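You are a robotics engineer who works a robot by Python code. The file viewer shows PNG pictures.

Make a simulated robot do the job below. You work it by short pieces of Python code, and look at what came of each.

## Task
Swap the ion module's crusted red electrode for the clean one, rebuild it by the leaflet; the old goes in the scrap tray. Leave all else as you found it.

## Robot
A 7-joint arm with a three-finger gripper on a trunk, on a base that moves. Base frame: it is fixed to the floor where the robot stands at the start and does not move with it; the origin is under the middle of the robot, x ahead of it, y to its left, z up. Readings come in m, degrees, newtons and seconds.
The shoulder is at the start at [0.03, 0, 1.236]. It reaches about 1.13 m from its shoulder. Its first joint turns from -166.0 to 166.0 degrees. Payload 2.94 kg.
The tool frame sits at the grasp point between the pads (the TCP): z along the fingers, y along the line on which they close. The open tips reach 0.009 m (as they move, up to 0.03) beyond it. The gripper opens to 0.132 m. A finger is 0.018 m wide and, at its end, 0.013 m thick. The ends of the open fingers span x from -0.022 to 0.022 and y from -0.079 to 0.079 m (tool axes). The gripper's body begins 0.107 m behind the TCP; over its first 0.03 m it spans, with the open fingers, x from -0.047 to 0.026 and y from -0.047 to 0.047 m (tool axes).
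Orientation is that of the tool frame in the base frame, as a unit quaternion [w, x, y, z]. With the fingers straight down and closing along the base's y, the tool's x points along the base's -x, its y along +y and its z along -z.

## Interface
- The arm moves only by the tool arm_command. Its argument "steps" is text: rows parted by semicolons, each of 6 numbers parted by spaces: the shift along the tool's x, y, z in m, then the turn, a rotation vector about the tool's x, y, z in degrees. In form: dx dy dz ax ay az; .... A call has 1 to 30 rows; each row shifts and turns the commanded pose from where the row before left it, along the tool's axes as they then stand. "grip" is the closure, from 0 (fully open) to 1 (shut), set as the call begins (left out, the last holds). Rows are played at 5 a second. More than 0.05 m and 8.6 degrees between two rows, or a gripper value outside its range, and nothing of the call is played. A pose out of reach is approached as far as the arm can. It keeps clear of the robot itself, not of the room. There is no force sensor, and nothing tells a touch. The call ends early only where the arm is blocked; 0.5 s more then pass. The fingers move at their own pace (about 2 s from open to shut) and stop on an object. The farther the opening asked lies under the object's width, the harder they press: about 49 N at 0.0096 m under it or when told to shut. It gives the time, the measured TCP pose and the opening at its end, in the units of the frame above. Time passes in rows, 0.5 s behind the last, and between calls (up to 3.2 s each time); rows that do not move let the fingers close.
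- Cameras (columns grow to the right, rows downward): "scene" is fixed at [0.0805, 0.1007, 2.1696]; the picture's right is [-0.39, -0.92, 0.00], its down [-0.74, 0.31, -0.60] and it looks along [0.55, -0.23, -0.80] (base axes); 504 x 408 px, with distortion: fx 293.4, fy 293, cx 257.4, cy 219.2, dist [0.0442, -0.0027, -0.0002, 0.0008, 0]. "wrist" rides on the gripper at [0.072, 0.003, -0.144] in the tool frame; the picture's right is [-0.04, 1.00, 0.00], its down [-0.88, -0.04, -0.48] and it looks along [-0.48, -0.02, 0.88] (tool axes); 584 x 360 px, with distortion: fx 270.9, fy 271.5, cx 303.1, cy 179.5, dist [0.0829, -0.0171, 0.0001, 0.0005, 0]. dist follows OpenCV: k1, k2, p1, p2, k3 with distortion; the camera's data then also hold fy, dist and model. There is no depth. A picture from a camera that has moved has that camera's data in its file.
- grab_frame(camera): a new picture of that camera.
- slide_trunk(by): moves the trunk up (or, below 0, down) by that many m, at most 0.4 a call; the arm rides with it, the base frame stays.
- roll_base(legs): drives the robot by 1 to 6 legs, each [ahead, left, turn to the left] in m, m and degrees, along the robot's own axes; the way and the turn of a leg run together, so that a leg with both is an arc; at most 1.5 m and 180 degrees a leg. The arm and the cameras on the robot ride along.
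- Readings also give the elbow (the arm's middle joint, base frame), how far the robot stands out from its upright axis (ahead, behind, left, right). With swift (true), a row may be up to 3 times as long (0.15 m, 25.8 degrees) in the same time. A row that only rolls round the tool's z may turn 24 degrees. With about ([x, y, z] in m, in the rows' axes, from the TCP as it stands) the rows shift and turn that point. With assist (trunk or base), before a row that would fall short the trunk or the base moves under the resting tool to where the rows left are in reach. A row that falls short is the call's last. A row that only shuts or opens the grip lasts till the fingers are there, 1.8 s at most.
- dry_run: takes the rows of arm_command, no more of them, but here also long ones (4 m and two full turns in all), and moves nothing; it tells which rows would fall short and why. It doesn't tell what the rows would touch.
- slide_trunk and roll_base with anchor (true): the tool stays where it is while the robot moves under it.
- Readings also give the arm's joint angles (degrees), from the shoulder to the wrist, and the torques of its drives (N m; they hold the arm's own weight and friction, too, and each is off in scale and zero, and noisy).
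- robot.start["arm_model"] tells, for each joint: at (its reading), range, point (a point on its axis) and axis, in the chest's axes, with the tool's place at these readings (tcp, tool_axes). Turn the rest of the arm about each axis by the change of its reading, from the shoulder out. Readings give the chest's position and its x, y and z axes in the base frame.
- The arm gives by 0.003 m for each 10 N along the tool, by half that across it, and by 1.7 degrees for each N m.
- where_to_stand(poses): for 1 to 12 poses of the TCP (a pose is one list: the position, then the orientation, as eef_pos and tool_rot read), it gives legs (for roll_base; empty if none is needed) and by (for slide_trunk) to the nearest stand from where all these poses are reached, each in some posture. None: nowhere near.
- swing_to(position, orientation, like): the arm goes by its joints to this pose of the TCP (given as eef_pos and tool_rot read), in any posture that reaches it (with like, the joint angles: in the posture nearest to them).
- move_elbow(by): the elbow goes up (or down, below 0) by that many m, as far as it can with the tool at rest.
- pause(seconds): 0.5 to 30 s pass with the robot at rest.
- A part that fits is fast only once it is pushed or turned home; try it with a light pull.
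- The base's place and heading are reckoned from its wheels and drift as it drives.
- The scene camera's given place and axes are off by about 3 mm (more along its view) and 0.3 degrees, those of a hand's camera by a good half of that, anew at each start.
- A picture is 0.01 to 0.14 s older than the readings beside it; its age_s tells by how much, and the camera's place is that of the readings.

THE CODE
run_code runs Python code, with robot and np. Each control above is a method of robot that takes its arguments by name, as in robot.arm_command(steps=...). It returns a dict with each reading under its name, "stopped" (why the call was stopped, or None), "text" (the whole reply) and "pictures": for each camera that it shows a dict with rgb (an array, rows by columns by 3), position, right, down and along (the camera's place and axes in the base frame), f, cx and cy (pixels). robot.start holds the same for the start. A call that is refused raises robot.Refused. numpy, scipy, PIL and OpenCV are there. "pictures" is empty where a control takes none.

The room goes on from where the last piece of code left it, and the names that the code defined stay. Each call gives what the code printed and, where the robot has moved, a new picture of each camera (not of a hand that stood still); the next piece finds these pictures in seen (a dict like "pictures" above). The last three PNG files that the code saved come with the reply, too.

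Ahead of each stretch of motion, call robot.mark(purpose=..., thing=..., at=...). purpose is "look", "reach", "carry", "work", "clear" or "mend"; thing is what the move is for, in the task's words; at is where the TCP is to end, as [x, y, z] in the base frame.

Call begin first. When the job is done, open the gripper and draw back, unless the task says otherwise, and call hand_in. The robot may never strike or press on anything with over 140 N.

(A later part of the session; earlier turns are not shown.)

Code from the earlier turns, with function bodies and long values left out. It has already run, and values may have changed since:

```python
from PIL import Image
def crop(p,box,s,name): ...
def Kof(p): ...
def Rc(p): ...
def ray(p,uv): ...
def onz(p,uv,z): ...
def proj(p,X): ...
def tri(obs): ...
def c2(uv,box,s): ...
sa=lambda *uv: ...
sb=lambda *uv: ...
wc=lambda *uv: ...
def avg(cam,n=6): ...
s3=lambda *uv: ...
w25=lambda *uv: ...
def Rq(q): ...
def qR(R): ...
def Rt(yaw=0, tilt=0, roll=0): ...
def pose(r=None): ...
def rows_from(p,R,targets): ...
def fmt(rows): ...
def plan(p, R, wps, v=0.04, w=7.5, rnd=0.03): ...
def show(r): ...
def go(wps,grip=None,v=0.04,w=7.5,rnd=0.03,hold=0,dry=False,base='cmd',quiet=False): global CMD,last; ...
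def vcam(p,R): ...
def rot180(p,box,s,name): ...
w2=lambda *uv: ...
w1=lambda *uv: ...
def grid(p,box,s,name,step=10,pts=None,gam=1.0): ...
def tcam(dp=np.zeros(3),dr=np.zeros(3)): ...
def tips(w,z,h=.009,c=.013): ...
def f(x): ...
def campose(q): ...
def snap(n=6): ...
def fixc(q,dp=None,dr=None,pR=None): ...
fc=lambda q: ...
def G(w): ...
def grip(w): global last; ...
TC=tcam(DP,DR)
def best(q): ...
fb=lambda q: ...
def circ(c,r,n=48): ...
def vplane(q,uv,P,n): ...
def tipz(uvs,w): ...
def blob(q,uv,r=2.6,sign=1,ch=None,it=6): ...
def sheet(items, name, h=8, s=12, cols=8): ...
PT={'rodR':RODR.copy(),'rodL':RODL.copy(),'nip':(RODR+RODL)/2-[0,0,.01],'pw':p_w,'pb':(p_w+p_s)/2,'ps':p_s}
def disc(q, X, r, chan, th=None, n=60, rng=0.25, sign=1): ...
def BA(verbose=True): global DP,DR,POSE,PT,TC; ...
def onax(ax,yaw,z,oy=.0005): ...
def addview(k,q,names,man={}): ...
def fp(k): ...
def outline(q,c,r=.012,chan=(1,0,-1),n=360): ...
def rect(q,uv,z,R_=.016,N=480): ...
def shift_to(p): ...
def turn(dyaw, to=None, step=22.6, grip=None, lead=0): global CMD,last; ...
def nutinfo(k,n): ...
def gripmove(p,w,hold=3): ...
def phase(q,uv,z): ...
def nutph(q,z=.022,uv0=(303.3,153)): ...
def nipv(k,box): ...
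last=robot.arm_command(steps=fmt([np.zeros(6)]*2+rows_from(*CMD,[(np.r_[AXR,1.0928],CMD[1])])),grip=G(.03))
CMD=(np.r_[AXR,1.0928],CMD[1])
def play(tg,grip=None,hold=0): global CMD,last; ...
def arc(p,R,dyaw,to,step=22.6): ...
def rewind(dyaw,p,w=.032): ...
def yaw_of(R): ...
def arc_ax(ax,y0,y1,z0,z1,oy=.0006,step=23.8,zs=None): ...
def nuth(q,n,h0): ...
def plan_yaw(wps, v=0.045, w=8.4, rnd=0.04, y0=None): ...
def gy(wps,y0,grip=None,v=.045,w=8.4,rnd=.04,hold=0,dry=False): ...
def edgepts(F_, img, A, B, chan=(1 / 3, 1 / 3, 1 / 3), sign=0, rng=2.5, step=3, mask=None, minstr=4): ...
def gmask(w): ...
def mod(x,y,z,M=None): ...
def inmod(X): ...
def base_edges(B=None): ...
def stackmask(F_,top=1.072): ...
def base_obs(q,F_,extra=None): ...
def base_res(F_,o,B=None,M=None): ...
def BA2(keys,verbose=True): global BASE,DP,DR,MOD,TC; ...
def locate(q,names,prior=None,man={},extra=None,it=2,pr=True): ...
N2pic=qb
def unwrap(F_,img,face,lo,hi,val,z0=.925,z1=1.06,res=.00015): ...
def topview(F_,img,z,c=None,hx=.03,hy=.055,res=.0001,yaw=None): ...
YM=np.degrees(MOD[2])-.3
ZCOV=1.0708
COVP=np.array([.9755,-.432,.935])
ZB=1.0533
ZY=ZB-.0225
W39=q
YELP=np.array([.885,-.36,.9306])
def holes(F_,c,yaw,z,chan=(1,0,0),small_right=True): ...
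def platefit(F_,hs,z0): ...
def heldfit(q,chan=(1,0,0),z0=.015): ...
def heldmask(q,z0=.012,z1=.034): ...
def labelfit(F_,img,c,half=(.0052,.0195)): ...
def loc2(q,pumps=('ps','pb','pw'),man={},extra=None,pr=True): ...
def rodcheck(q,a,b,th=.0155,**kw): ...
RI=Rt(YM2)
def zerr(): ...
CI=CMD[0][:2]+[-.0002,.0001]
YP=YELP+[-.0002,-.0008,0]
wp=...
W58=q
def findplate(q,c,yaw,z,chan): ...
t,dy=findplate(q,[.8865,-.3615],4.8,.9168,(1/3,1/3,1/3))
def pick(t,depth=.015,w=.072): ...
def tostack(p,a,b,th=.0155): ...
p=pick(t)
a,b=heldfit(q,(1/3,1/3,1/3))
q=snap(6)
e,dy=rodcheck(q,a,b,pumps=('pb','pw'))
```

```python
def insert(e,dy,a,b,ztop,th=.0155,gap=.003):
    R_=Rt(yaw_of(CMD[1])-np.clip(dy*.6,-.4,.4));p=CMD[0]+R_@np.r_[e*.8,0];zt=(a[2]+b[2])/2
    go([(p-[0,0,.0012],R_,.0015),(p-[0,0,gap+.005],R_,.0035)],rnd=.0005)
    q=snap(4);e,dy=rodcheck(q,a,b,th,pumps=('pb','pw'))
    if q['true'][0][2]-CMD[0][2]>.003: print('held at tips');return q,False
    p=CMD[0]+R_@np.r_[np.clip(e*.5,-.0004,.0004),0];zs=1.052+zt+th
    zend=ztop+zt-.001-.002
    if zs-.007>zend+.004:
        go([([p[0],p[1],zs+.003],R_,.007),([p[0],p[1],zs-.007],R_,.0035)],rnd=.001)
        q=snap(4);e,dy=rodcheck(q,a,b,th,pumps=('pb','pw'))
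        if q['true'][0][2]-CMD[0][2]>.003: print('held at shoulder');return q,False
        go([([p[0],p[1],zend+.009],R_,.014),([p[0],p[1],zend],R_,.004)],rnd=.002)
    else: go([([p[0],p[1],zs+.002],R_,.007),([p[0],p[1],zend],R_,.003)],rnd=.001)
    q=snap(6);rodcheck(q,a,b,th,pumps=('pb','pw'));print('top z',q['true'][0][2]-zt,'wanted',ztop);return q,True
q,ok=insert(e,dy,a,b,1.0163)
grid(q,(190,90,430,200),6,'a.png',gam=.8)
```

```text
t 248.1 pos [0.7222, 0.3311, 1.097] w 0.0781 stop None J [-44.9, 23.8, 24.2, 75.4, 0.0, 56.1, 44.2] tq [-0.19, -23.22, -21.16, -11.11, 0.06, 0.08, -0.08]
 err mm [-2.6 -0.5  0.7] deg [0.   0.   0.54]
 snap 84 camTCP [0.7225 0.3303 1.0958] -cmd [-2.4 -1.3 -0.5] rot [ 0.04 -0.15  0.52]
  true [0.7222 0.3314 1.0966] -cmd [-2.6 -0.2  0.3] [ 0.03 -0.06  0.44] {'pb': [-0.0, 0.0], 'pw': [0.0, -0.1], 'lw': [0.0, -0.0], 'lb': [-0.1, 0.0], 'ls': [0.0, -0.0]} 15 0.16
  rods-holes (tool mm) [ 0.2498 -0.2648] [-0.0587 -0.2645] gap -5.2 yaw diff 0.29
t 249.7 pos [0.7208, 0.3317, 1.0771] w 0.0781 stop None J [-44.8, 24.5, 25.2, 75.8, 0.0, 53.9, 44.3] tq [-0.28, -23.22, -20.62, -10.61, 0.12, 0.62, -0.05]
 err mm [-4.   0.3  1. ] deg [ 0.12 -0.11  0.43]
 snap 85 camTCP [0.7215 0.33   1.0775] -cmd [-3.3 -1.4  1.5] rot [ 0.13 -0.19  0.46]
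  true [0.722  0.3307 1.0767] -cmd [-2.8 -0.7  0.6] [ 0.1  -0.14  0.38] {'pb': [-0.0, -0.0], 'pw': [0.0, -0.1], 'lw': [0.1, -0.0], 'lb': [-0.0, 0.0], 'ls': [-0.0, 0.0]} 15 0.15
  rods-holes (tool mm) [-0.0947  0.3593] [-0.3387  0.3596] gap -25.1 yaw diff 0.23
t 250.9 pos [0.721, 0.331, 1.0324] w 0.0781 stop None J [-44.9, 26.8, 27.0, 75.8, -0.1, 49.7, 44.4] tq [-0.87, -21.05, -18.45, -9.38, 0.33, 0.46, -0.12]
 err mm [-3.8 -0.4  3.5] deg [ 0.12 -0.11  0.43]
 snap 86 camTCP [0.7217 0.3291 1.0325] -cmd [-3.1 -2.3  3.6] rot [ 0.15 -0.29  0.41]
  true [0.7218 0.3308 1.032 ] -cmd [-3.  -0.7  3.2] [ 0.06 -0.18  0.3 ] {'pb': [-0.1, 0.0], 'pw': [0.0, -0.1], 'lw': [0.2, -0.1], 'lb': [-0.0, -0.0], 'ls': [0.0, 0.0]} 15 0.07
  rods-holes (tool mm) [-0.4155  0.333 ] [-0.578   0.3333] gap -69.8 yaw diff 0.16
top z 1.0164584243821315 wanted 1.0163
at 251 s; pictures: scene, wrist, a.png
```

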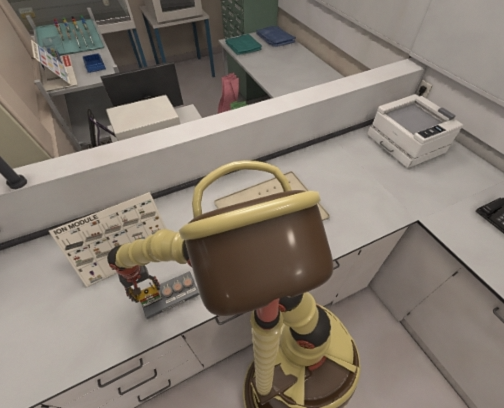

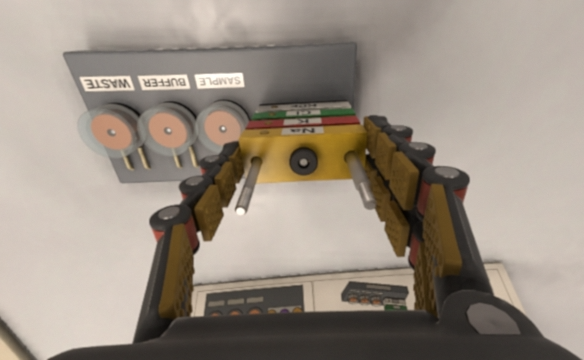

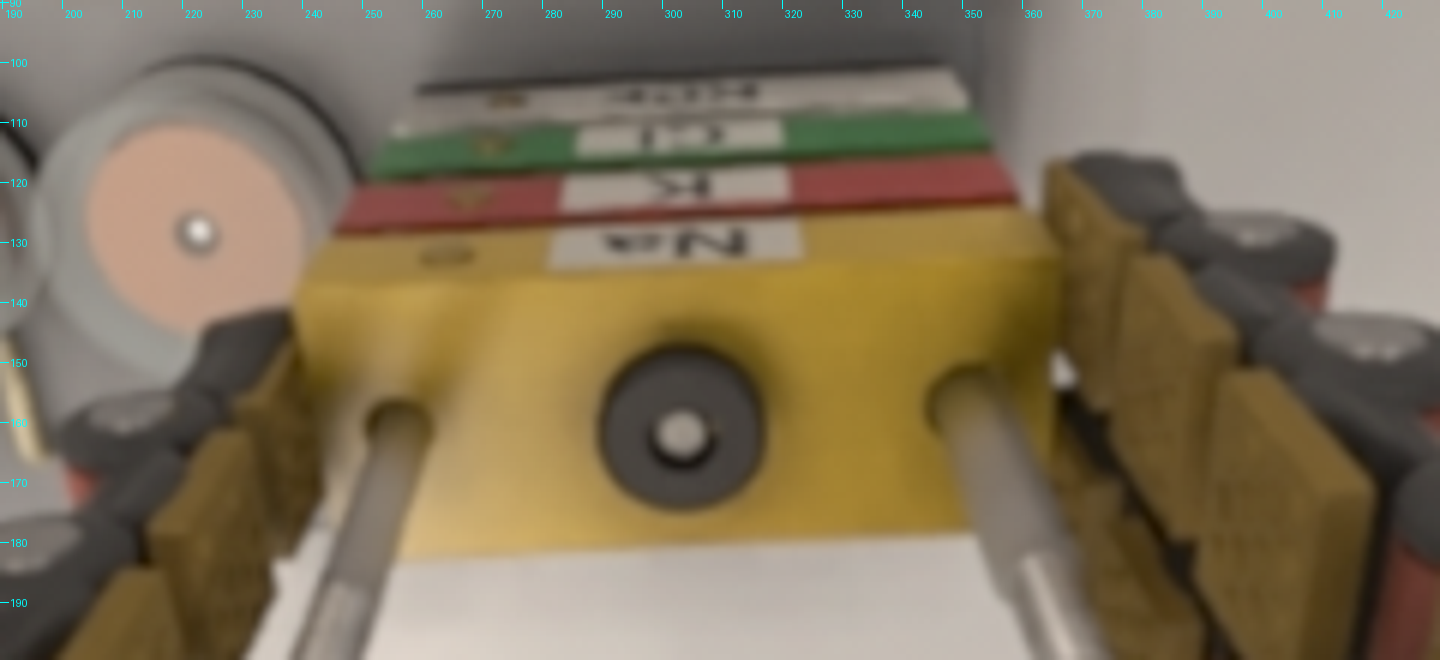

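```python
RI=Rt(YM);CI=np.array([.7257,.3319])
def release_and_go(P,thing,nxt):
    c=CMD[0].copy();R_=CMD[1]
    robot.mark(purpose="clear",thing=thing,at=[c[0],c[1],1.11])
    go([(c+[0,0,.002],R_)],grip=G(.091),hold=3)
    q=snap(4);loc2(q,pumps=('pb','pw'))
    robot.mark(purpose="reach",thing=nxt,at=list(P))
    go([([c[0],c[1],1.10],RI,.035),([c[0]+.002,c[1]-.01,1.122],RI,.03),([.77,.17,1.122],RI),(P+[-.008,.03,.08],RI),(P+[0,0,.028],RI,.025)],v=.046,rnd=.025)
    return q
W59=release_and_go(np.array([.9402,-.2365,.9315]),"yellow electrode","blue electrode")
q=snap(6);t,dy=findplate(q,[.942,-.2364],4.8,.9168,(1/3,1/3,1/3))
assert abs(t[0])<.003 and abs(t[1])<.003 and abs(t[2]-.042)<.005 and abs(dy)<2
p=pick(t)
q=snap(6);a,b=heldfit(q,(1/3,1/3,1/3))
assert .076<last['width']<.080
robot.mark(purpose="carry",thing="blue electrode",at=[*CI,ZB])
tostack(p,a,b)
q=snap(6);heldfit(q,(1/3,1/3,1/3));e,dy=rodcheck(q,a,b,pumps=('pb','pw'))
grid(q,(190,80,430,200),6,'a.png',gam=.8)
```

```text
t 252.0 pos [0.7197, 0.3295, 1.033] w 0.0915 stop None J [-44.9, 26.8, 27.0, 75.8, -0.1, 49.8, 44.4] tq [0.57, -22.76, -20.76, -10.88, 0.11, 0.18, -0.04]
 err mm [-5.1 -1.9  2.1] deg [ 0.   -0.11  0.43]
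 snap 87 camTCP [0.7209 0.3291 1.0313] -cmd [-3.9 -2.4  0.4] rot [ 0.15 -0.25  0.47]
  true [0.7211 0.3305 1.032 ] -cmd [-3.7 -1.   1.1] [ 0.02 -0.13  0.33] {'pb': [-0.1, 0.1], 'pw': [0.0, -0.1], 'lw': [0.2, -0.0], 'lb': [0.0, -0.0], 'ls': [0.0, 0.0]} 12 0.05
t 256.7 pos [0.9407, -0.2345, 0.9598] w 0.0915 stop None J [10.3, 31.2, 30.1, 74.9, 0.4, 43.2, -11.1] tq [-0.03, -23.5, -20.34, -9.75, 0.05, 0.14, -0.02]
 err mm [0.5 2.  0.3] deg [ 0.12 -0.11  0.37]
 snap 88 camTCP [ 0.9416 -0.2364  0.9588] -cmd [ 1.4  0.1 -0.7] rot [ 0.2  -0.2   0.45]
  plate [ 0.9421 -0.2364  0.9176] 4.73 dia [np.float64(7.3), np.float64(9.1)] in tool [-1.1924 -0.6674 41.78  ] tool yaw 4.78
t 257.8 pos [0.9419, -0.2361, 0.9329] w 0.0915 stop None J [10.4, 33.3, 30.9, 74.0, 0.4, 41.2, -11.3] tq [-0.23, -22.76, -20.2, -9.73, 0.11, 0.16, 0.02]
 err mm [0.5 1.  0.2] deg [ 0.12 -0.11  0.37]
t 258.7 pos [0.9434, -0.2367, 0.9319] w 0.0778 stop None J [10.4, 33.5, 30.9, 74.0, 0.4, 41.2, -11.2] tq [0.1, -23.37, -20.17, -9.85, 0.07, 0.24, -0.07]
 snap 89 camTCP [ 0.941  -0.2376  0.9327] -cmd [-0.5 -0.5 -0.1] rot [ 0.21 -0.19  0.31]
  held holes [255.9962 162.1375] [350.7798 157.8327] [ -1.0084 -30.0487  14.7228] [-0.7455 29.9507 14.7228] dia 7.3 9.1
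t 263.7 pos [0.7198, 0.3293, 1.1036] w 0.0778 stop None J [-44.8, 23.0, 24.3, 75.5, 0.0, 56.6, 44.3] tq [0.27, -21.9, -21.27, -11.29, 0.0, 0.2, 0.03]
 err mm [-4.6 -2.5  0.2] deg [ 0.12 -0.11  0.37]
 snap 90 camTCP [0.7219 0.3281 1.1036] -cmd [-2.4 -3.8  0.2] rot [ 0.19 -0.25  0.33]
  held holes [255.8246 162.2039] [351.1338 158.5777] [ -0.6297 -29.9655  13.7965] [-0.8466 30.0341 13.7965] dia 7.2 8.0
  true [0.7211 0.3298 1.1042] -cmd [-3.2 -2.   0.7] [ 0.1  -0.13  0.28] {'pb': [0.1, 0.1], 'pw': [0.0, -0.1], 'lw': [-0.0, -0.0], 'lb': [-0.0, -0.0], 'ls': [-0.0, -0.0]} 15 0.11
  rods-holes (tool mm) [-0.5432  1.1894] [-0.7898  1.1899] gap 3.2 yaw diff 0.24
at 264 s; pictures: scene, wrist, a.png
```

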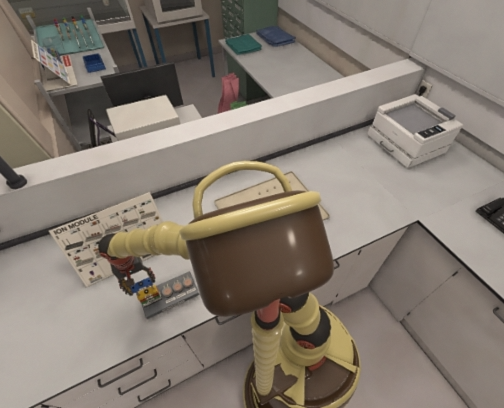

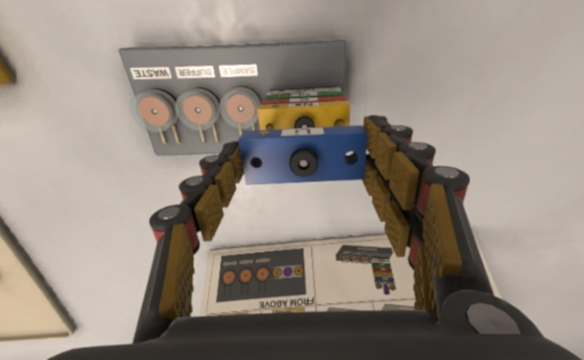

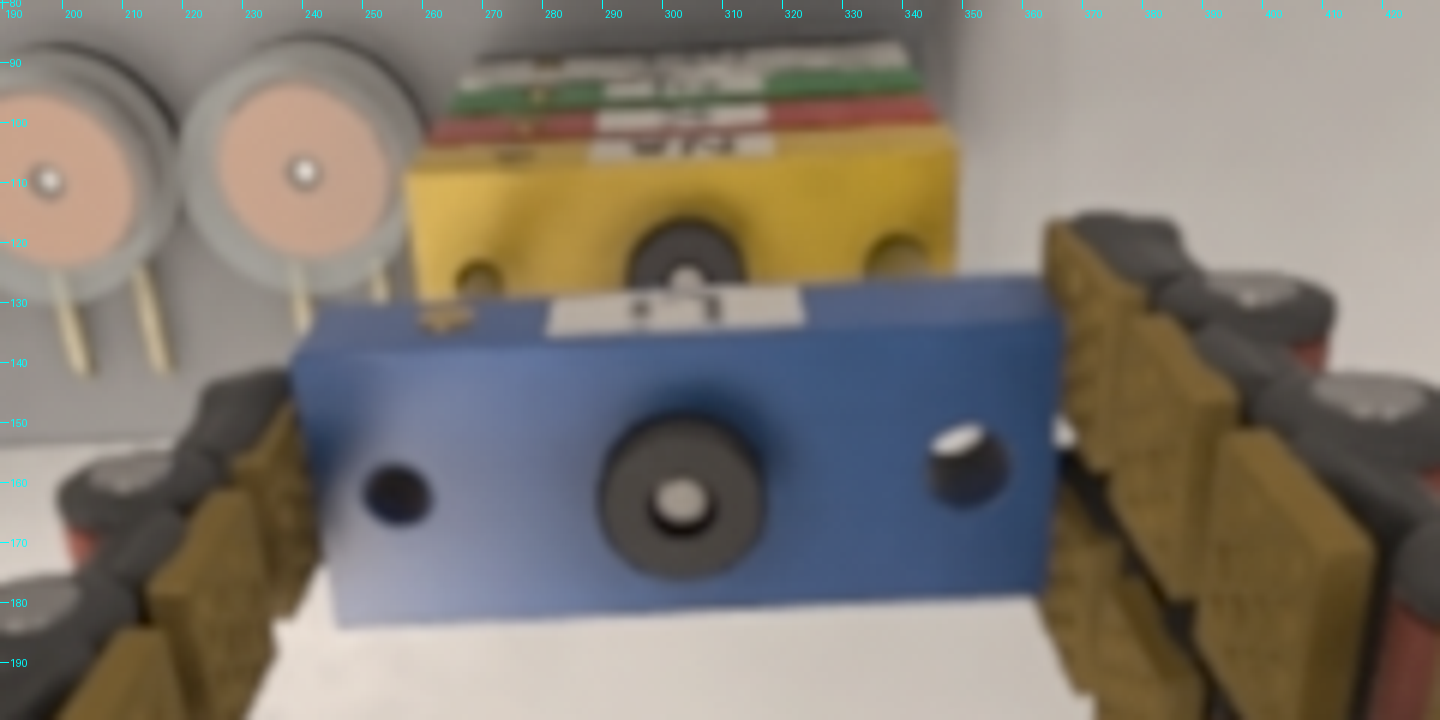

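```python
q,ok=insert(e,dy,a,b,1.0383)
grid(q,(190,90,430,200),6,'a.png',gam=.8)
```

```text
t 264.8 pos [0.721, 0.3319, 1.0965] w 0.0778 stop None J [-44.9, 23.5, 24.6, 75.3, 0.0, 56.0, 44.4] tq [-0.04, -22.3, -21.1, -11.47, 0.04, 0.1, -0.02]
 err mm [-3.8 -0.9  1.1] deg [ 0.   -0.11  0.52]
 snap 91 camTCP [0.722  0.3301 1.0962] -cmd [-2.8 -2.8  0.8] rot [ 0.18 -0.18  0.48]
  true [0.7214 0.3315 1.0966] -cmd [-3.5 -1.3  1.1] [ 0.05 -0.11  0.4 ] {'pb': [0.0, 0.0], 'pw': [-0.0, -0.1], 'lw': [0.0, -0.0], 'lb': [-0.0, 0.0], 'ls': [-0.0, -0.0]} 15 0.11
  rods-holes (tool mm) [-0.1977 -0.4822] [-0.4201 -0.4817] gap -4.4 yaw diff 0.21
t 266.1 pos [0.7212, 0.331, 1.0761] w 0.0778 stop None J [-44.9, 24.5, 25.5, 75.5, 0.0, 54.0, 44.4] tq [0.51, -22.87, -20.9, -11.23, 0.17, 0.05, -0.1]
 err mm [-3.8 -1.6  0.9] deg [ 0.   -0.11  0.52]
 snap 92 camTCP [0.7217 0.3306 1.0752] -cmd [-3.3 -2.  -0. ] rot [ 0.15 -0.24  0.55]
  true [0.7216 0.3316 1.0759] -cmd [-3.4 -1.   0.7] [ 0.05 -0.16  0.41] {'pb': [-0.0, -0.0], 'pw': [0.0, -0.1], 'lw': [0.1, -0.0], 'lb': [-0.0, -0.0], 'ls': [0.0, 0.0]} 15 0.14
  rods-holes (tool mm) [ 0.002  -0.5578] [-0.2251 -0.5573] gap -25.1 yaw diff 0.22
t 267.2 pos [0.7211, 0.3313, 1.0529] w 0.0778 stop None J [-45.0, 25.6, 26.5, 75.5, -0.1, 51.7, 44.6] tq [-1.23, -20.55, -18.38, -9.66, 0.3, 0.31, -0.03]
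 err mm [-3.9 -1.3  2.9] deg [ 0.12 -0.22  0.4 ]
 snap 93 camTCP [0.7201 0.3313 1.0537] -cmd [-4.9 -1.3  3.7] rot [ 0.25 -0.33  0.28]
  true [0.7215 0.3316 1.0529] -cmd [-3.5 -1.   2.8] [ 0.1  -0.25  0.29] {'pb': [-0.0, 0.0], 'pw': [0.0, -0.1], 'lw': [0.1, -0.0], 'lb': [0.0, -0.0], 'ls': [-0.0, -0.0]} 15 0.1
  rods-holes (tool mm) [-0.2483 -0.5264] [-0.3544 -0.526 ] gap -48.1 yaw diff 0.1
top z 1.0381347875613498 wanted 1.0383
at 267 s; pictures: scene, wrist, a.png
```

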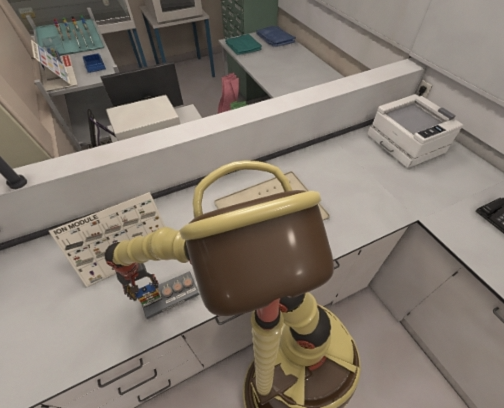

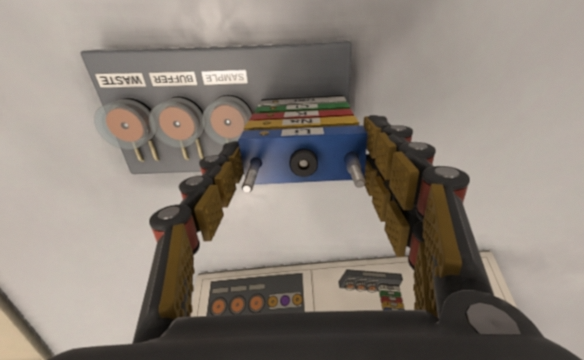

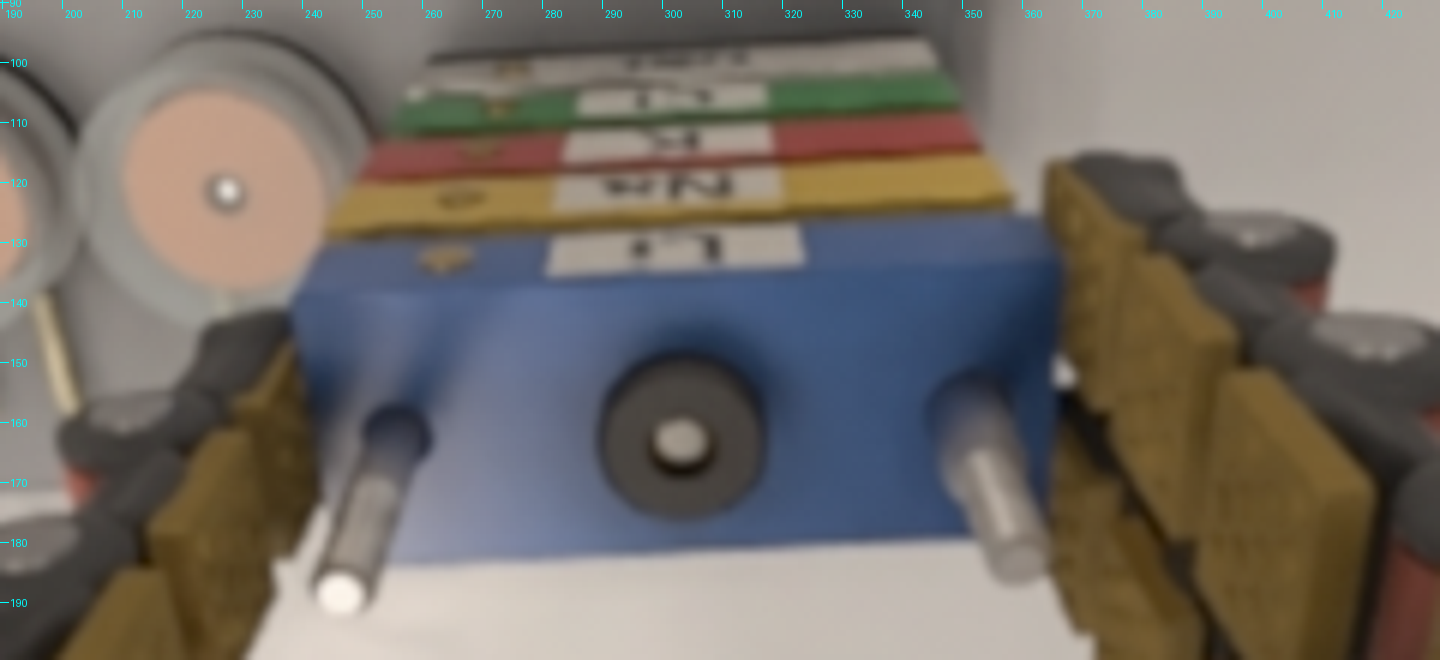

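```python
CI=np.array([.7263,.3323])
W60=release_and_go(COVP+[.0005,0,0],"blue electrode","cover plate")
q=snap(6);t,dy=findplate(q,[.9785,-.4315],4.8,.9185,(1/3,1/3,1/3))
grid(q,(190,90,430,200),6,'b.png',gam=1.2)
assert abs(t[0])<.004 and abs(t[1])<.003 and abs(t[2]-.045)<.005 and abs(dy)<2
p=pick(t,.0175)
q=snap(6);a,b=heldfit(q,(1/3,1/3,1/3),.0175)
assert .076<last['width']<.080
robot.mark(purpose="carry",thing="cover plate",at=[*CI,ZCOV])
tostack(p,a,b,.009)
q=snap(6);heldfit(q,(1/3,1/3,1/3),.0175);e,dy=rodcheck(q,a,b,.009,pumps=('pb','pw'))
grid(q,(190,80,430,200),6,'a.png',gam=.8)
```

```text
t 268.3 pos [0.721, 0.3314, 1.0528] w 0.0913 stop None J [-44.9, 25.7, 26.5, 75.5, -0.1, 51.7, 44.6] tq [0.43, -22.5, -21.27, -11.11, 0.07, 0.2, -0.04]
 err mm [-4.  -1.2  0.8] deg [ 0.01 -0.23  0.4 ]
 snap 94 camTCP [0.72   0.3314 1.0536] -cmd [-5.  -1.2  1.6] rot [ 0.19 -0.29  0.28]
  true [0.7214 0.3317 1.0526] -cmd [-3.6 -0.9  0.6] [ 0.06 -0.21  0.28] {'pb': [-0.1, 0.0], 'pw': [0.0, -0.1], 'lw': [0.1, 0.0], 'lb': [0.1, -0.0], 'ls': [-0.0, -0.0]} 11 0.05
t 273.9 pos [0.9773, -0.4304, 0.963] w 0.0913 stop None J [25.4, 43.0, 23.6, 60.6, 0.5, 52.3, -26.1] tq [0.58, -26.33, -21.76, -11.01, 0.16, 0.34, -0.07]
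 err mm [ 1.3  1.6 -0. ] deg [ 0.12 -0.22  0.26]
 snap 95 camTCP [ 0.9775 -0.4317  0.9634] -cmd [1.5 0.3 0.4] rot [ 0.16 -0.37  0.22]
  plate [ 0.9792 -0.432   0.9185] 4.81 dia [np.float64(7.0), np.float64(9.0)] in tool [-2.1471 -0.8206 44.6064] tool yaw 4.64
t 274.9 pos [0.98, -0.4309, 0.9365] w 0.0913 stop None J [25.3, 45.4, 24.0, 59.4, 0.5, 50.7, -26.1] tq [0.0, -27.06, -21.65, -10.56, 0.11, 0.18, -0.04]
 err mm [1.8 1.8 0.6] deg [ 0.24 -0.22  0.26]
t 275.9 pos [0.9804, -0.4314, 0.9368] w 0.0783 stop None J [25.4, 45.6, 23.9, 59.3, 0.6, 50.9, -26.2] tq [0.57, -26.34, -21.92, -10.95, 0.13, 0.29, -0.07]
 snap 96 camTCP [ 0.9813 -0.4327  0.9357] -cmd [ 3.1 -0.  -0.2] rot [ 0.47 -0.16  0.27]
  held holes [256.4324 158.2999] [350.3656 153.8725] [  0.479  -29.9761  17.3354] [ 0.8279 30.0229 17.3354] dia 7.1 9.1
t 281.5 pos [0.7232, 0.3326, 1.1023] w 0.0775 stop None J [-44.9, 23.5, 24.6, 74.8, 0.0, 56.6, 44.4] tq [0.21, -23.4, -21.61, -11.61, 0.07, 0.08, -0.04]
 err mm [-3.3  0.3  2.8] deg [ 0.24 -0.22  0.26]
 snap 97 camTCP [0.7227 0.3317 1.1011] -cmd [-3.8 -0.6  1.5] rot [ 0.21 -0.21  0.19]
  held holes [256.443  157.8729] [349.7791 153.3978] [  0.2773 -30.1694  18.48  ] [ 0.6767 29.8292 18.48  ] dia 7.5 9.5
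  true [0.7231 0.3329 1.1011] -cmd [-3.4  0.6  1.5] [ 0.18 -0.16  0.18] {'pb': [0.1, 0.0], 'pw': [0.0, -0.1], 'lw': [0.0, -0.0], 'lb': [-0.0, -0.0], 'ls': [-0.0, 0.0]} 16 0.08
  rods-holes (tool mm) [ 0.1467 -1.824 ] [-0.0725 -1.8234] gap 4.0 yaw diff 0.21
at 282 s; pictures: scene, wrist, b.png, a.png
```

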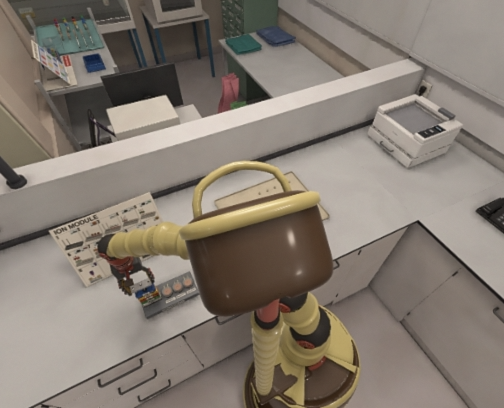

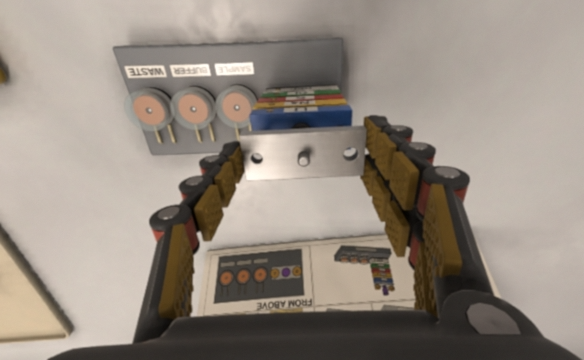

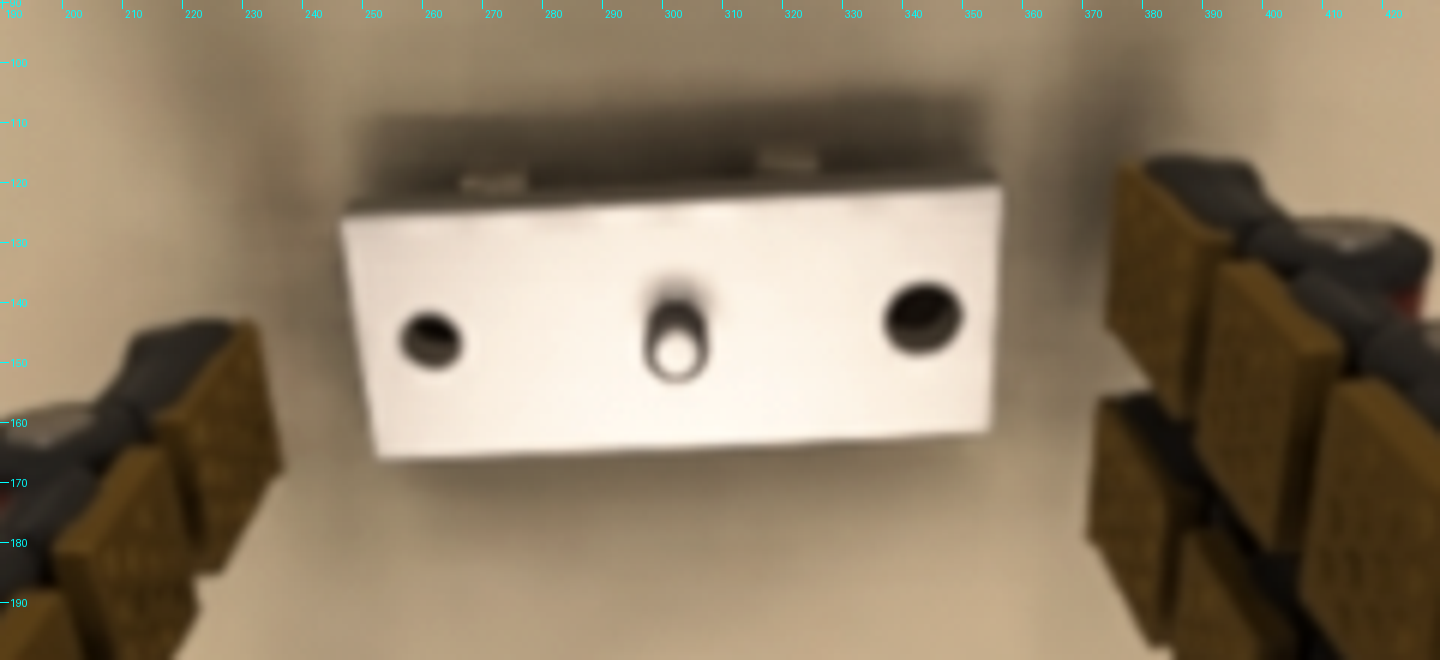

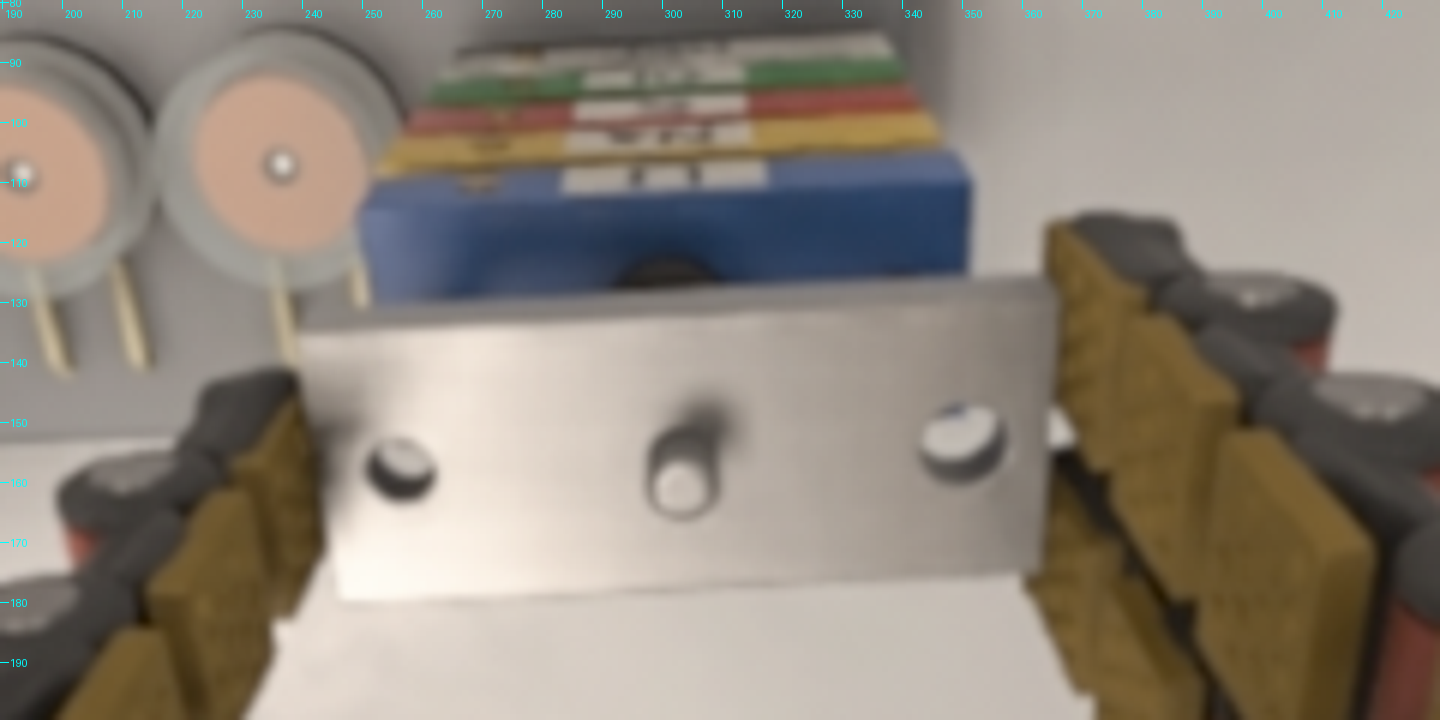

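```python
q,ok=insert(e*1.1,dy,a,b,1.053,.009,.004)
grid(q,(190,90,430,200),6,'a.png',gam=.8)
```

```text
t 282.6 pos [0.7242, 0.3311, 1.0914] w 0.0775 stop None J [-44.8, 23.7, 25.1, 75.1, 0.0, 55.5, 44.3] tq [0.57, -23.72, -21.86, -11.53, 0.2, 0.06, -0.1]
 err mm [-2.4  0.4  0.9] deg [ 0.24 -0.22  0.39]
 snap 98 camTCP [0.723  0.3305 1.0911] -cmd [-3.6 -0.2  0.6] rot [ 0.14 -0.17  0.31]
  true [0.7234 0.331  1.0915] -cmd [-3.2  0.3  1. ] [ 0.14 -0.16  0.29] {'pb': [0.0, 0.0], 'pw': [0.0, -0.1], 'lw': [0.0, -0.0], 'lb': [-0.0, -0.0], 'ls': [-0.0, -0.0]} 16 0.09
  rods-holes (tool mm) [0.2528 0.1162] [0.0472 0.1169] gap -5.5 yaw diff 0.2
t 284.2 pos [0.7209, 0.3309, 1.0701] w 0.0782 stop None J [-44.7, 24.6, 26.0, 75.3, 0.0, 53.3, 44.3] tq [0.04, -22.3, -20.21, -10.51, -0.07, 0.48, 0.0]
 err mm [-5.6  0.2  2.8] deg [ 0.35 -0.22  0.27]
 snap 99 camTCP [0.7246 0.3295 1.0705] -cmd [-1.9 -1.2  3.2] rot [ 0.23 -0.34  0.35]
  true [0.7233 0.3308 1.0699] -cmd [-3.3  0.1  2.5] [ 0.22 -0.22  0.27] {'pb': [-0.0, 0.0], 'pw': [0.1, -0.1], 'lw': [0.1, -0.0], 'lb': [-0.1, -0.0], 'ls': [0.0, -0.0]} 15 0.08
  rods-holes (tool mm) [0.0188 0.3389] [-0.1709  0.3394] gap -27.2 yaw diff 0.18
top z 1.052533353735286 wanted 1.053
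at 284 s; pictures: scene, wrist, a.png
```

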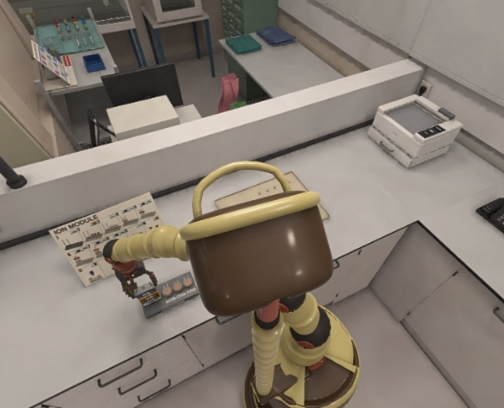

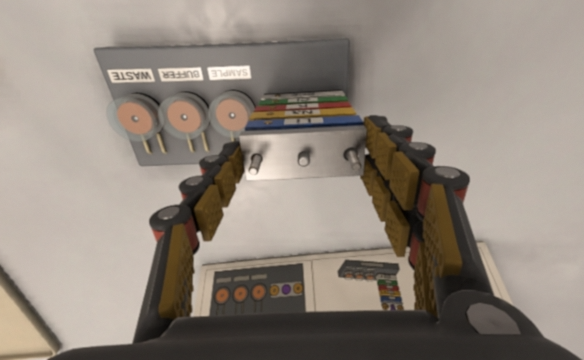

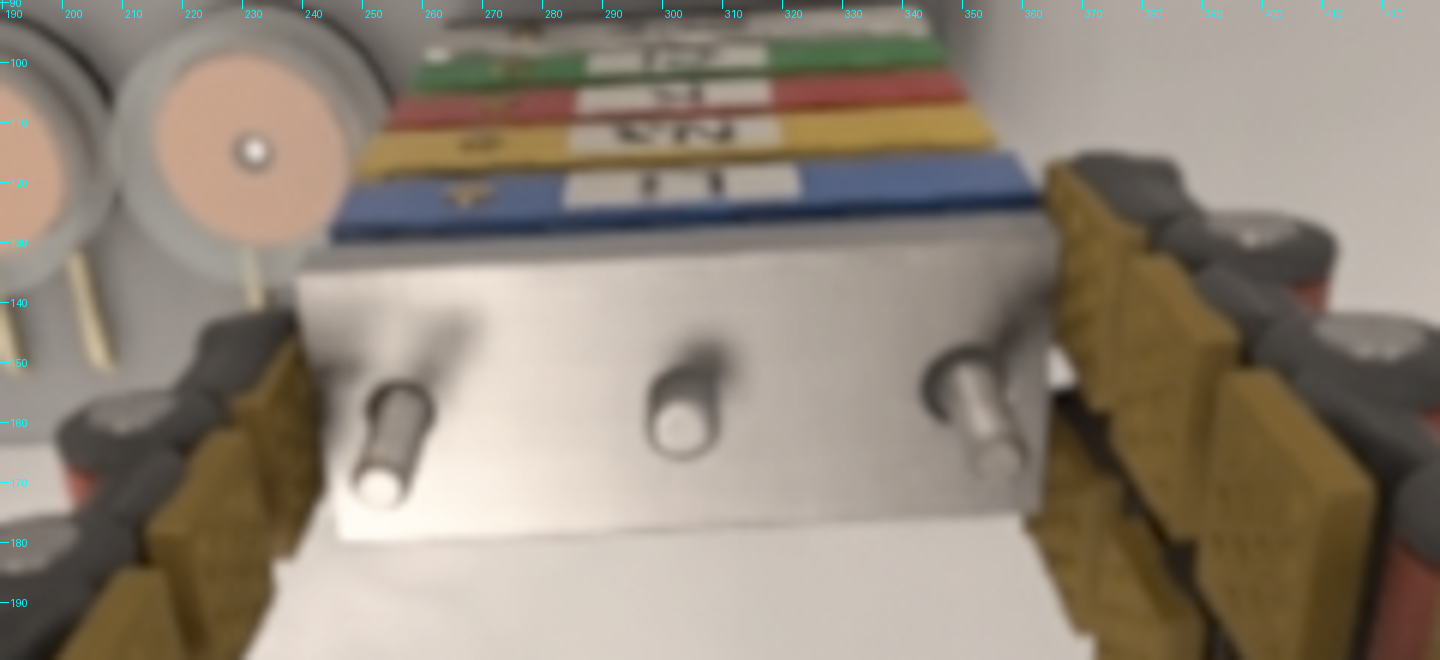

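```python
c=CMD[0].copy();R_=CMD[1]
robot.mark(purpose="clear",thing="cover plate",at=[c[0],c[1],1.11])
go([(c+[0,0,.002],R_)],grip=G(.091),hold=3)
W61=snap(4);loc2(W61,pumps=('pb','pw'))
def findnut(q,c,z=.916):
    Fq=fb(q);Fq.pop('pose');p,R=best(q)
    uv,r_,X=disc(Fq,[c[0],c[1],z],.003,[1,0,0],sign=-1,rng=.7)
    uv2,r2,X2=disc(Fq,X,.012,[1,0,-1],rng=.15)
    print('  nut hole',X,round(r_*2e3,1),'rim',X2,round(r2*2e3,1),'in tool',R.T@(X-p)*1e3);return X,R.T@(X-p)
Fq=fb(W58);Fq.pop('pose');n2=onz(Fq,(460,106),.916);print(n2);n2=findnut(W58,n2)[0]
n1=findnut(N2pic,onz(fb(N2pic),(417,101),.916))[0];findnut(N2pic,[.858,-.26])
robot.mark(purpose="reach",thing="left nut",at=[n2[0],n2[1],.938])
NH=np.array([n2[0]-.0008,n2[1],.962]);y0=yaw_of(R_)
wp=plan_yaw([([c[0],c[1],1.108],y0,.025),([.76,.15,1.125],35),(NH+[-.003,.025,.05],100),(NH,105,.025)],y0=y0)
tg=plan(*CMD,wp,.046,8.3,.025);print(len(tg))
play(tg[:2]);play(tg[2:],grip=G(.038))
q=snap(6);X,t=findnut(q,n2)
grid(q,(240,100,370,190),9,'a.png',gam=.9,pts=proj(fb(q),circ(X,.012,16)))
```

```text
t 285.2 pos [0.7238, 0.3305, 1.0718] w 0.0911 stop None J [-44.7, 24.7, 26.0, 75.2, 0.0, 53.5, 44.3] tq [-0.06, -22.51, -20.6, -10.94, 0.06, 0.14, -0.05]
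 err mm [-2.7 -0.2  2.5] deg [ 0.23 -0.11  0.27]
 snap 100 camTCP [0.7228 0.3289 1.072 ] -cmd [-3.7 -1.9  2.7] rot [ 0.3  -0.25  0.3 ]
  true [0.7236 0.3308 1.0711] -cmd [-2.9  0.1  1.8] [ 0.21 -0.14  0.25] {'pb': [-0.0, 0.0], 'pw': [0.0, -0.1], 'lw': [0.1, 0.0], 'lb': [-0.0, -0.0], 'ls': [0.0, -0.0]} 12 0.1
[ 0.857  -0.2592  0.916 ]
  nut hole [ 0.8573 -0.259   0.916 ] 6.2 rim [ 0.8571 -0.2597  0.916 ] 24.1 in tool [ 20.0169 104.3843  42.5684]
  nut hole [ 0.8513 -0.1857  0.916 ] 6.2 rim [ 0.8512 -0.1858  0.916 ] 23.8 in tool [30.1505 67.9857 21.9439]
  nut hole [ 0.8575 -0.2599  0.916 ] 6.1 rim [ 0.8574 -0.2598  0.916 ] 24.3 in tool [-0.7697  0.1924 21.7017]
18
t 286.7 pos [0.7254, 0.3133, 1.1114] w 0.0911 stop None J [-43.5, 21.3, 24.9, 76.6, 0.0, 56.5, 40.6] tq [-0.19, -22.17, -20.83, -11.38, 0.1, 0.07, 0.01]
 err mm [-4.1 -1.4  2.6] deg [ 0.24 -0.22  0.1 ]
t 291.1 pos [0.8578, -0.2582, 0.9616] w 0.0382 stop None J [13.5, 20.4, 35.8, 86.8, 0.5, 36.5, -115.0] tq [0.66, -20.19, -19.13, -9.26, 0.09, 0.11, -0.11]
 err mm [ 1.3  0.8 -0.4] deg [ 0.18 -0.14  0.27]
 snap 101 camTCP [ 0.8578 -0.2617  0.9618] -cmd [ 1.3 -2.7 -0.2] rot [ 0.22 -0.14  0.33]
  nut hole [ 0.857  -0.2599  0.916 ] 6.3 rim [ 0.8572 -0.2602  0.916 ] 24.2 in tool [ 0.3212  0.4056 45.8349]
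at 291 s; pictures: scene, wrist, a.png
```

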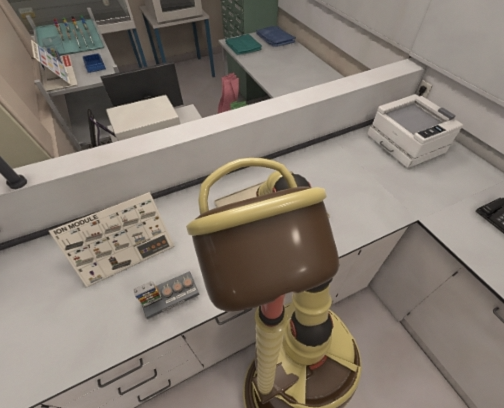

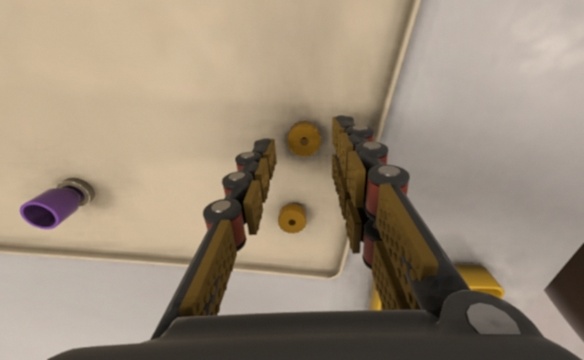

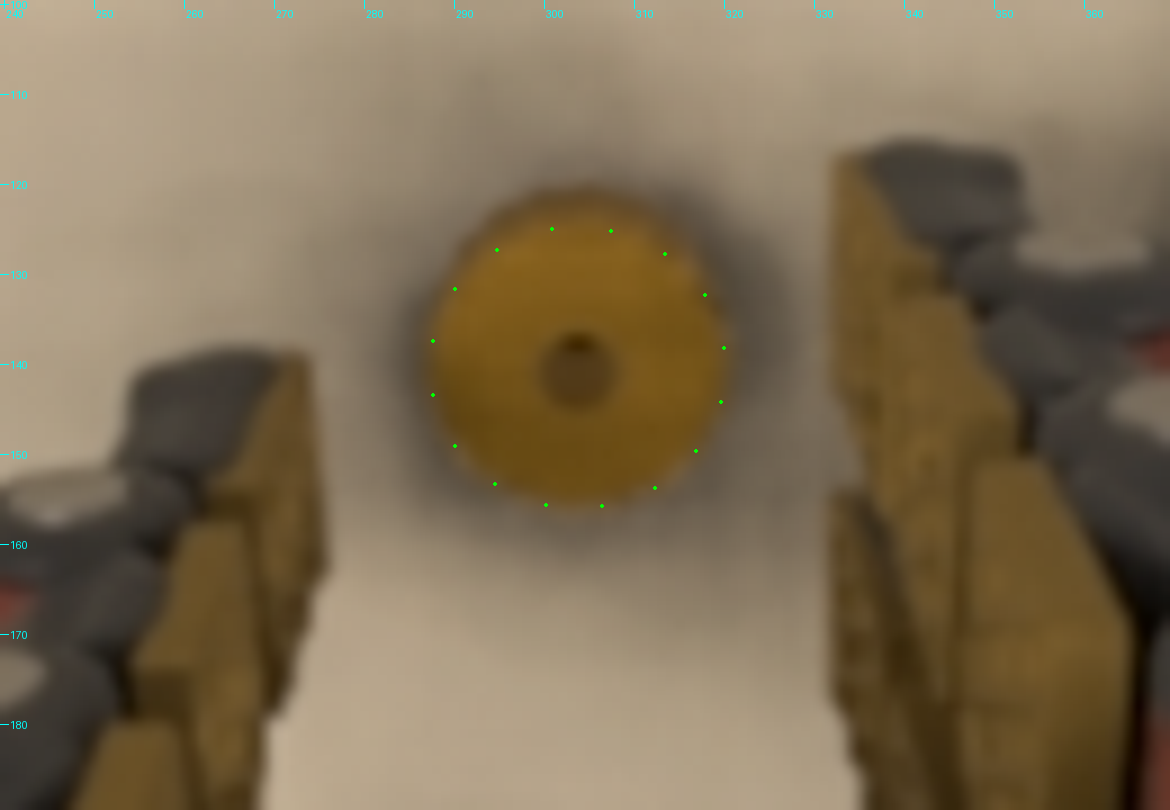

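```python
def heldnut(q,z=.022):
    o=dict(TC);o['rgb']=q['rgb'];o.pop('pose',None)
    uv,r_,X=disc(o,[0,.0006,z],.003,[1,0,0],sign=-1,rng=.6);uv2,r2,X2=disc(o,X,.012,[1,0,-1],rng=.15)
    print('  held nut hole',uv,X*1e3,round(r_*2e3,1),'rim',uv2,X2*1e3,round(r2*2e3,2),'phase',phase(q,uv,z));return X
def picknut(t,yaw):
    R_=Rt(yaw);p=CMD[0]+R_@np.array([t[0],t[1]-.0006,t[2]-.022])
    go([(p+[0,0,.007],R_,.018),(p,R_,.007)],rnd=.003);grip(0);return p
p=picknut(t,105)
q=snap(6);NX=heldnut(q);print(findnut(q,n2))
assert .021<last['width']<.025
AXL=PT['rodL'][:2]+[.0028,.0003];YL1=216.5
robot.mark(purpose="carry",thing="left nut",at=[*AXL,1.093])
hp=onax(AXL,YL1,1.1095,.0006)[0]
gy([(p+[0,0,.05],107,.022),([.76,.17,1.14],185),(hp+[.003,-.012,.03],YL1),(hp+[0,0,.008],YL1,.02),(hp,YL1,.008)],105,rnd=.025)
q=snap(8);NX=heldnut(q)
def nutcheck(q,rod,NX,names=('pw','pb')):
    locate(q,list(names));p,R=q['true'];r_=R.T@(PT[rod]-p);print('  rod-nut (tool mm)',(r_-NX)[:2]*1e3,'gap',round((r_[2]-NX[2]-.014)*1e3,1));return (r_-NX)[:2]
e=nutcheck(q,'rodL',NX)
grid(q,(240,40,480,220),5.5,'a.png',gam=.8,pts=proj(q['F'],[mod(x,y,1.053) for x in(-.016,.016) for y in(-.039,.039)]))
```

```text
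t 291.9 pos [0.859, -0.2582, 0.9371] w 0.0382 stop None J [13.5, 22.5, 36.7, 85.9, 0.5, 34.5, -115.0] tq [0.11, -21.06, -18.82, -8.87, 0.07, 0.15, -0.05]
 err mm [ 2.2  1.1 -1.1] deg [ 0.27 -0.21  0.27]
t 293.0 pos [0.859, -0.2579, 0.9376] w 0.0228 stop None J [13.4, 22.6, 36.6, 85.8, 0.5, 34.6, -114.9] tq [0.3, -20.61, -19.05, -8.73, 0.02, 0.22, -0.02]
 snap 102 camTCP [ 0.8584 -0.259   0.9374] -cmd [ 1.7  0.3 -0.8] rot [ 0.3  -0.03  0.39]
  held nut hole [303.2261 153.6151] [ 0.4197  0.0432 22.    ] 6.4 rim [303.294  152.7055] [ 1.0579  0.1165 22.    ] 24.64 phase (np.float64(0.9), np.float64(5.8))
  nut hole [ 0.858  -0.2592  0.916 ] 6.3 rim [ 0.8581 -0.2598  0.916 ] 24.7 in tool [ 0.4826  0.0218 21.7715]
(array([ 0.858 , -0.2592,  0.916 ]), array([0.0005, 0.    , 0.0218]))
t 298.0 pos [0.7204, 0.3621, 1.1104] w 0.0228 stop None J [-46.7, 26.4, 22.7, 70.7, 0.1, 59.8, -166.1] tq [0.12, -22.88, -21.38, -11.87, -0.16, 0.23, -0.02]
 err mm [-2.2  0.3  0.9] deg [0.07 0.14 0.33]
 snap 103 camTCP [0.7207 0.3604 1.1103] -cmd [-2.  -1.4  0.8] rot [-0.05  0.19  0.55]
  held nut hole [303.3016 153.6362] [ 0.4027  0.0919 22.    ] 6.1 rim [303.2228 153.2427] [ 0.6823  0.0529 22.    ] 23.36 phase (np.float64(19.8), np.float64(6.9))
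  true [0.7202 0.3613 1.1106] -cmd [-2.4 -0.5  1.1] [-0.03  0.16  0.32] {'pw': [-0.0, 0.0], 'pb': [-0.1, -0.0]} 3 0.03
  rod-nut (tool mm) [-0.4951  0.2157] gap 3.8
at 298 s; pictures: scene, wrist, a.png
```

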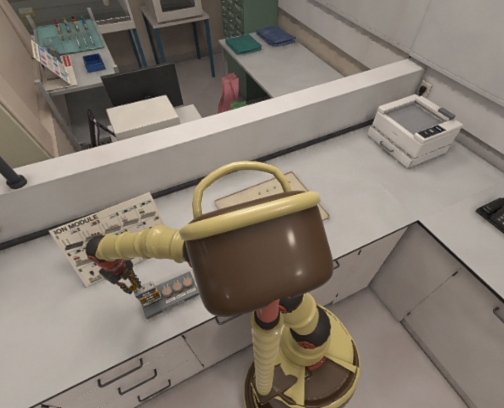

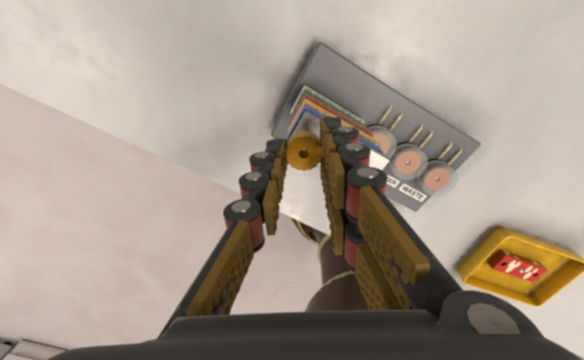

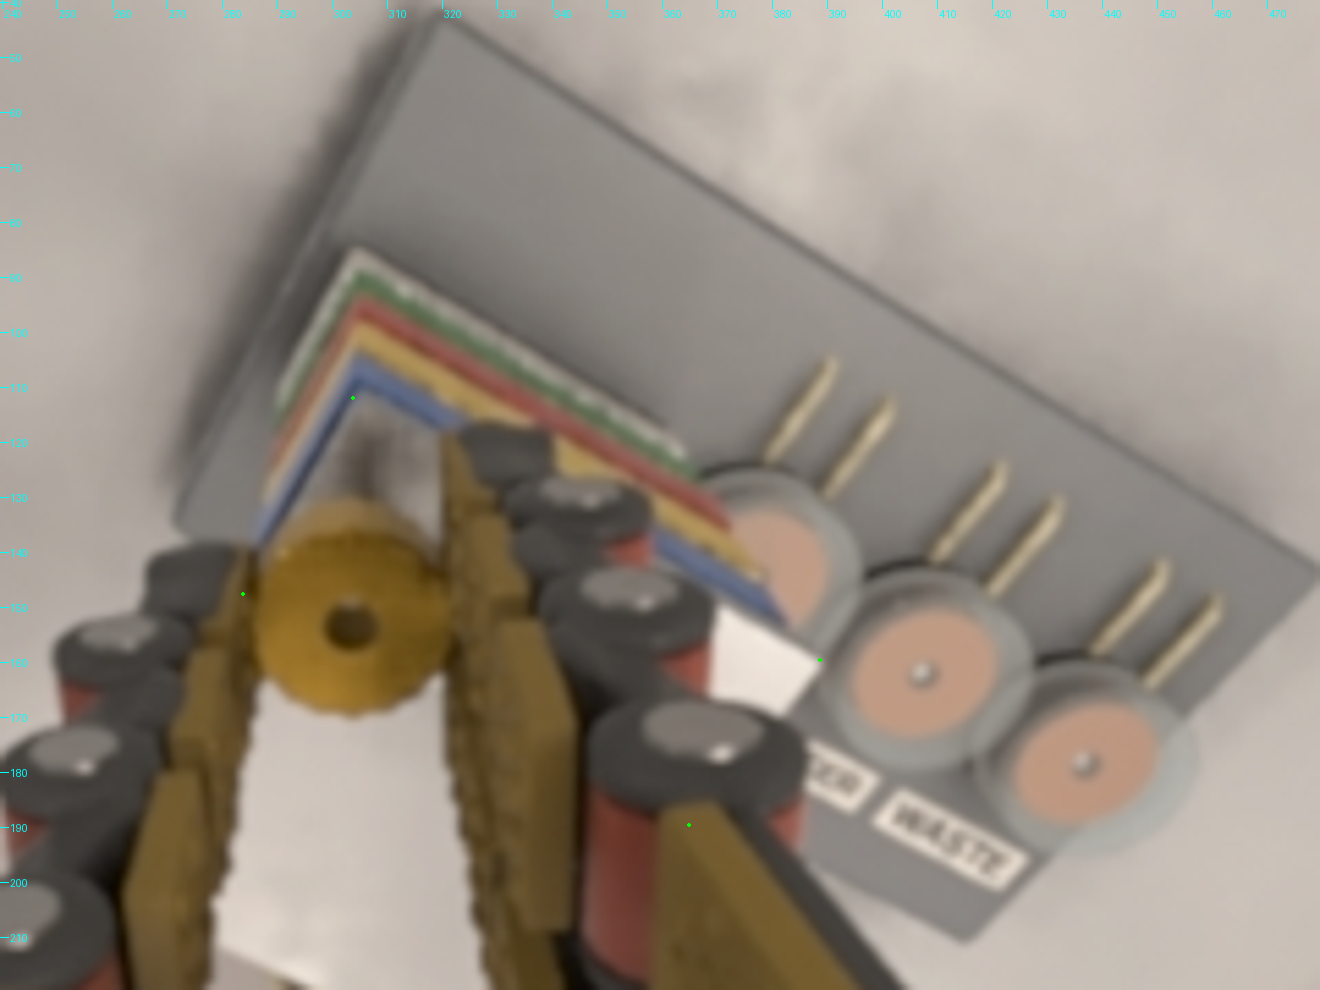

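```python
robot.mark(purpose="carry",thing="left brass nut",at=[0.7202,0.361,1.096])
R_=Rt(YL1); d=R_@np.array([e[0],e[1],0]); print(d)
AXL=AXL+d[:2]
play([onax(AXL,YL1,z,.0006) for z in (1.1085,1.107,1.1055,1.104,1.1025)],hold=1)
q=snap(3); e=nutcheck(q,'rodL',NX); print(last['joint torques'])
grid(q,(243,100,363,210),7,'a.png')
```

```text
[-0.0003 -0.0005  0.    ]
t 299.5 pos [0.7197, 0.362, 1.1036] w 0.0228 stop None J [-46.7, 26.7, 23.1, 70.9, 0.1, 59.1, -166.1] tq [0.28, -23.42, -22.13, -11.7, 0.14, 0.07, -0.06]
 err mm [-2.6  0.7  1.1] deg [-0.07  0.22  0.33]
 snap 104 camTCP [0.7186 0.3606 1.1038] -cmd [-3.8 -0.8  1.3] rot [-0.12  0.21  0.4 ]
  true [0.72   0.3612 1.1037] -cmd [-2.3 -0.2  1.2] [-0.12  0.19  0.29] {'pw': [0.1, 0.0], 'pb': [-0.1, -0.0]} 3 0.03
  rod-nut (tool mm) [-0.2301  0.1333] gap -3.0
[0.28, -23.42, -22.13, -11.7, 0.14, 0.07, -0.06]
at 299 s; pictures: scene, wrist, a.png
```

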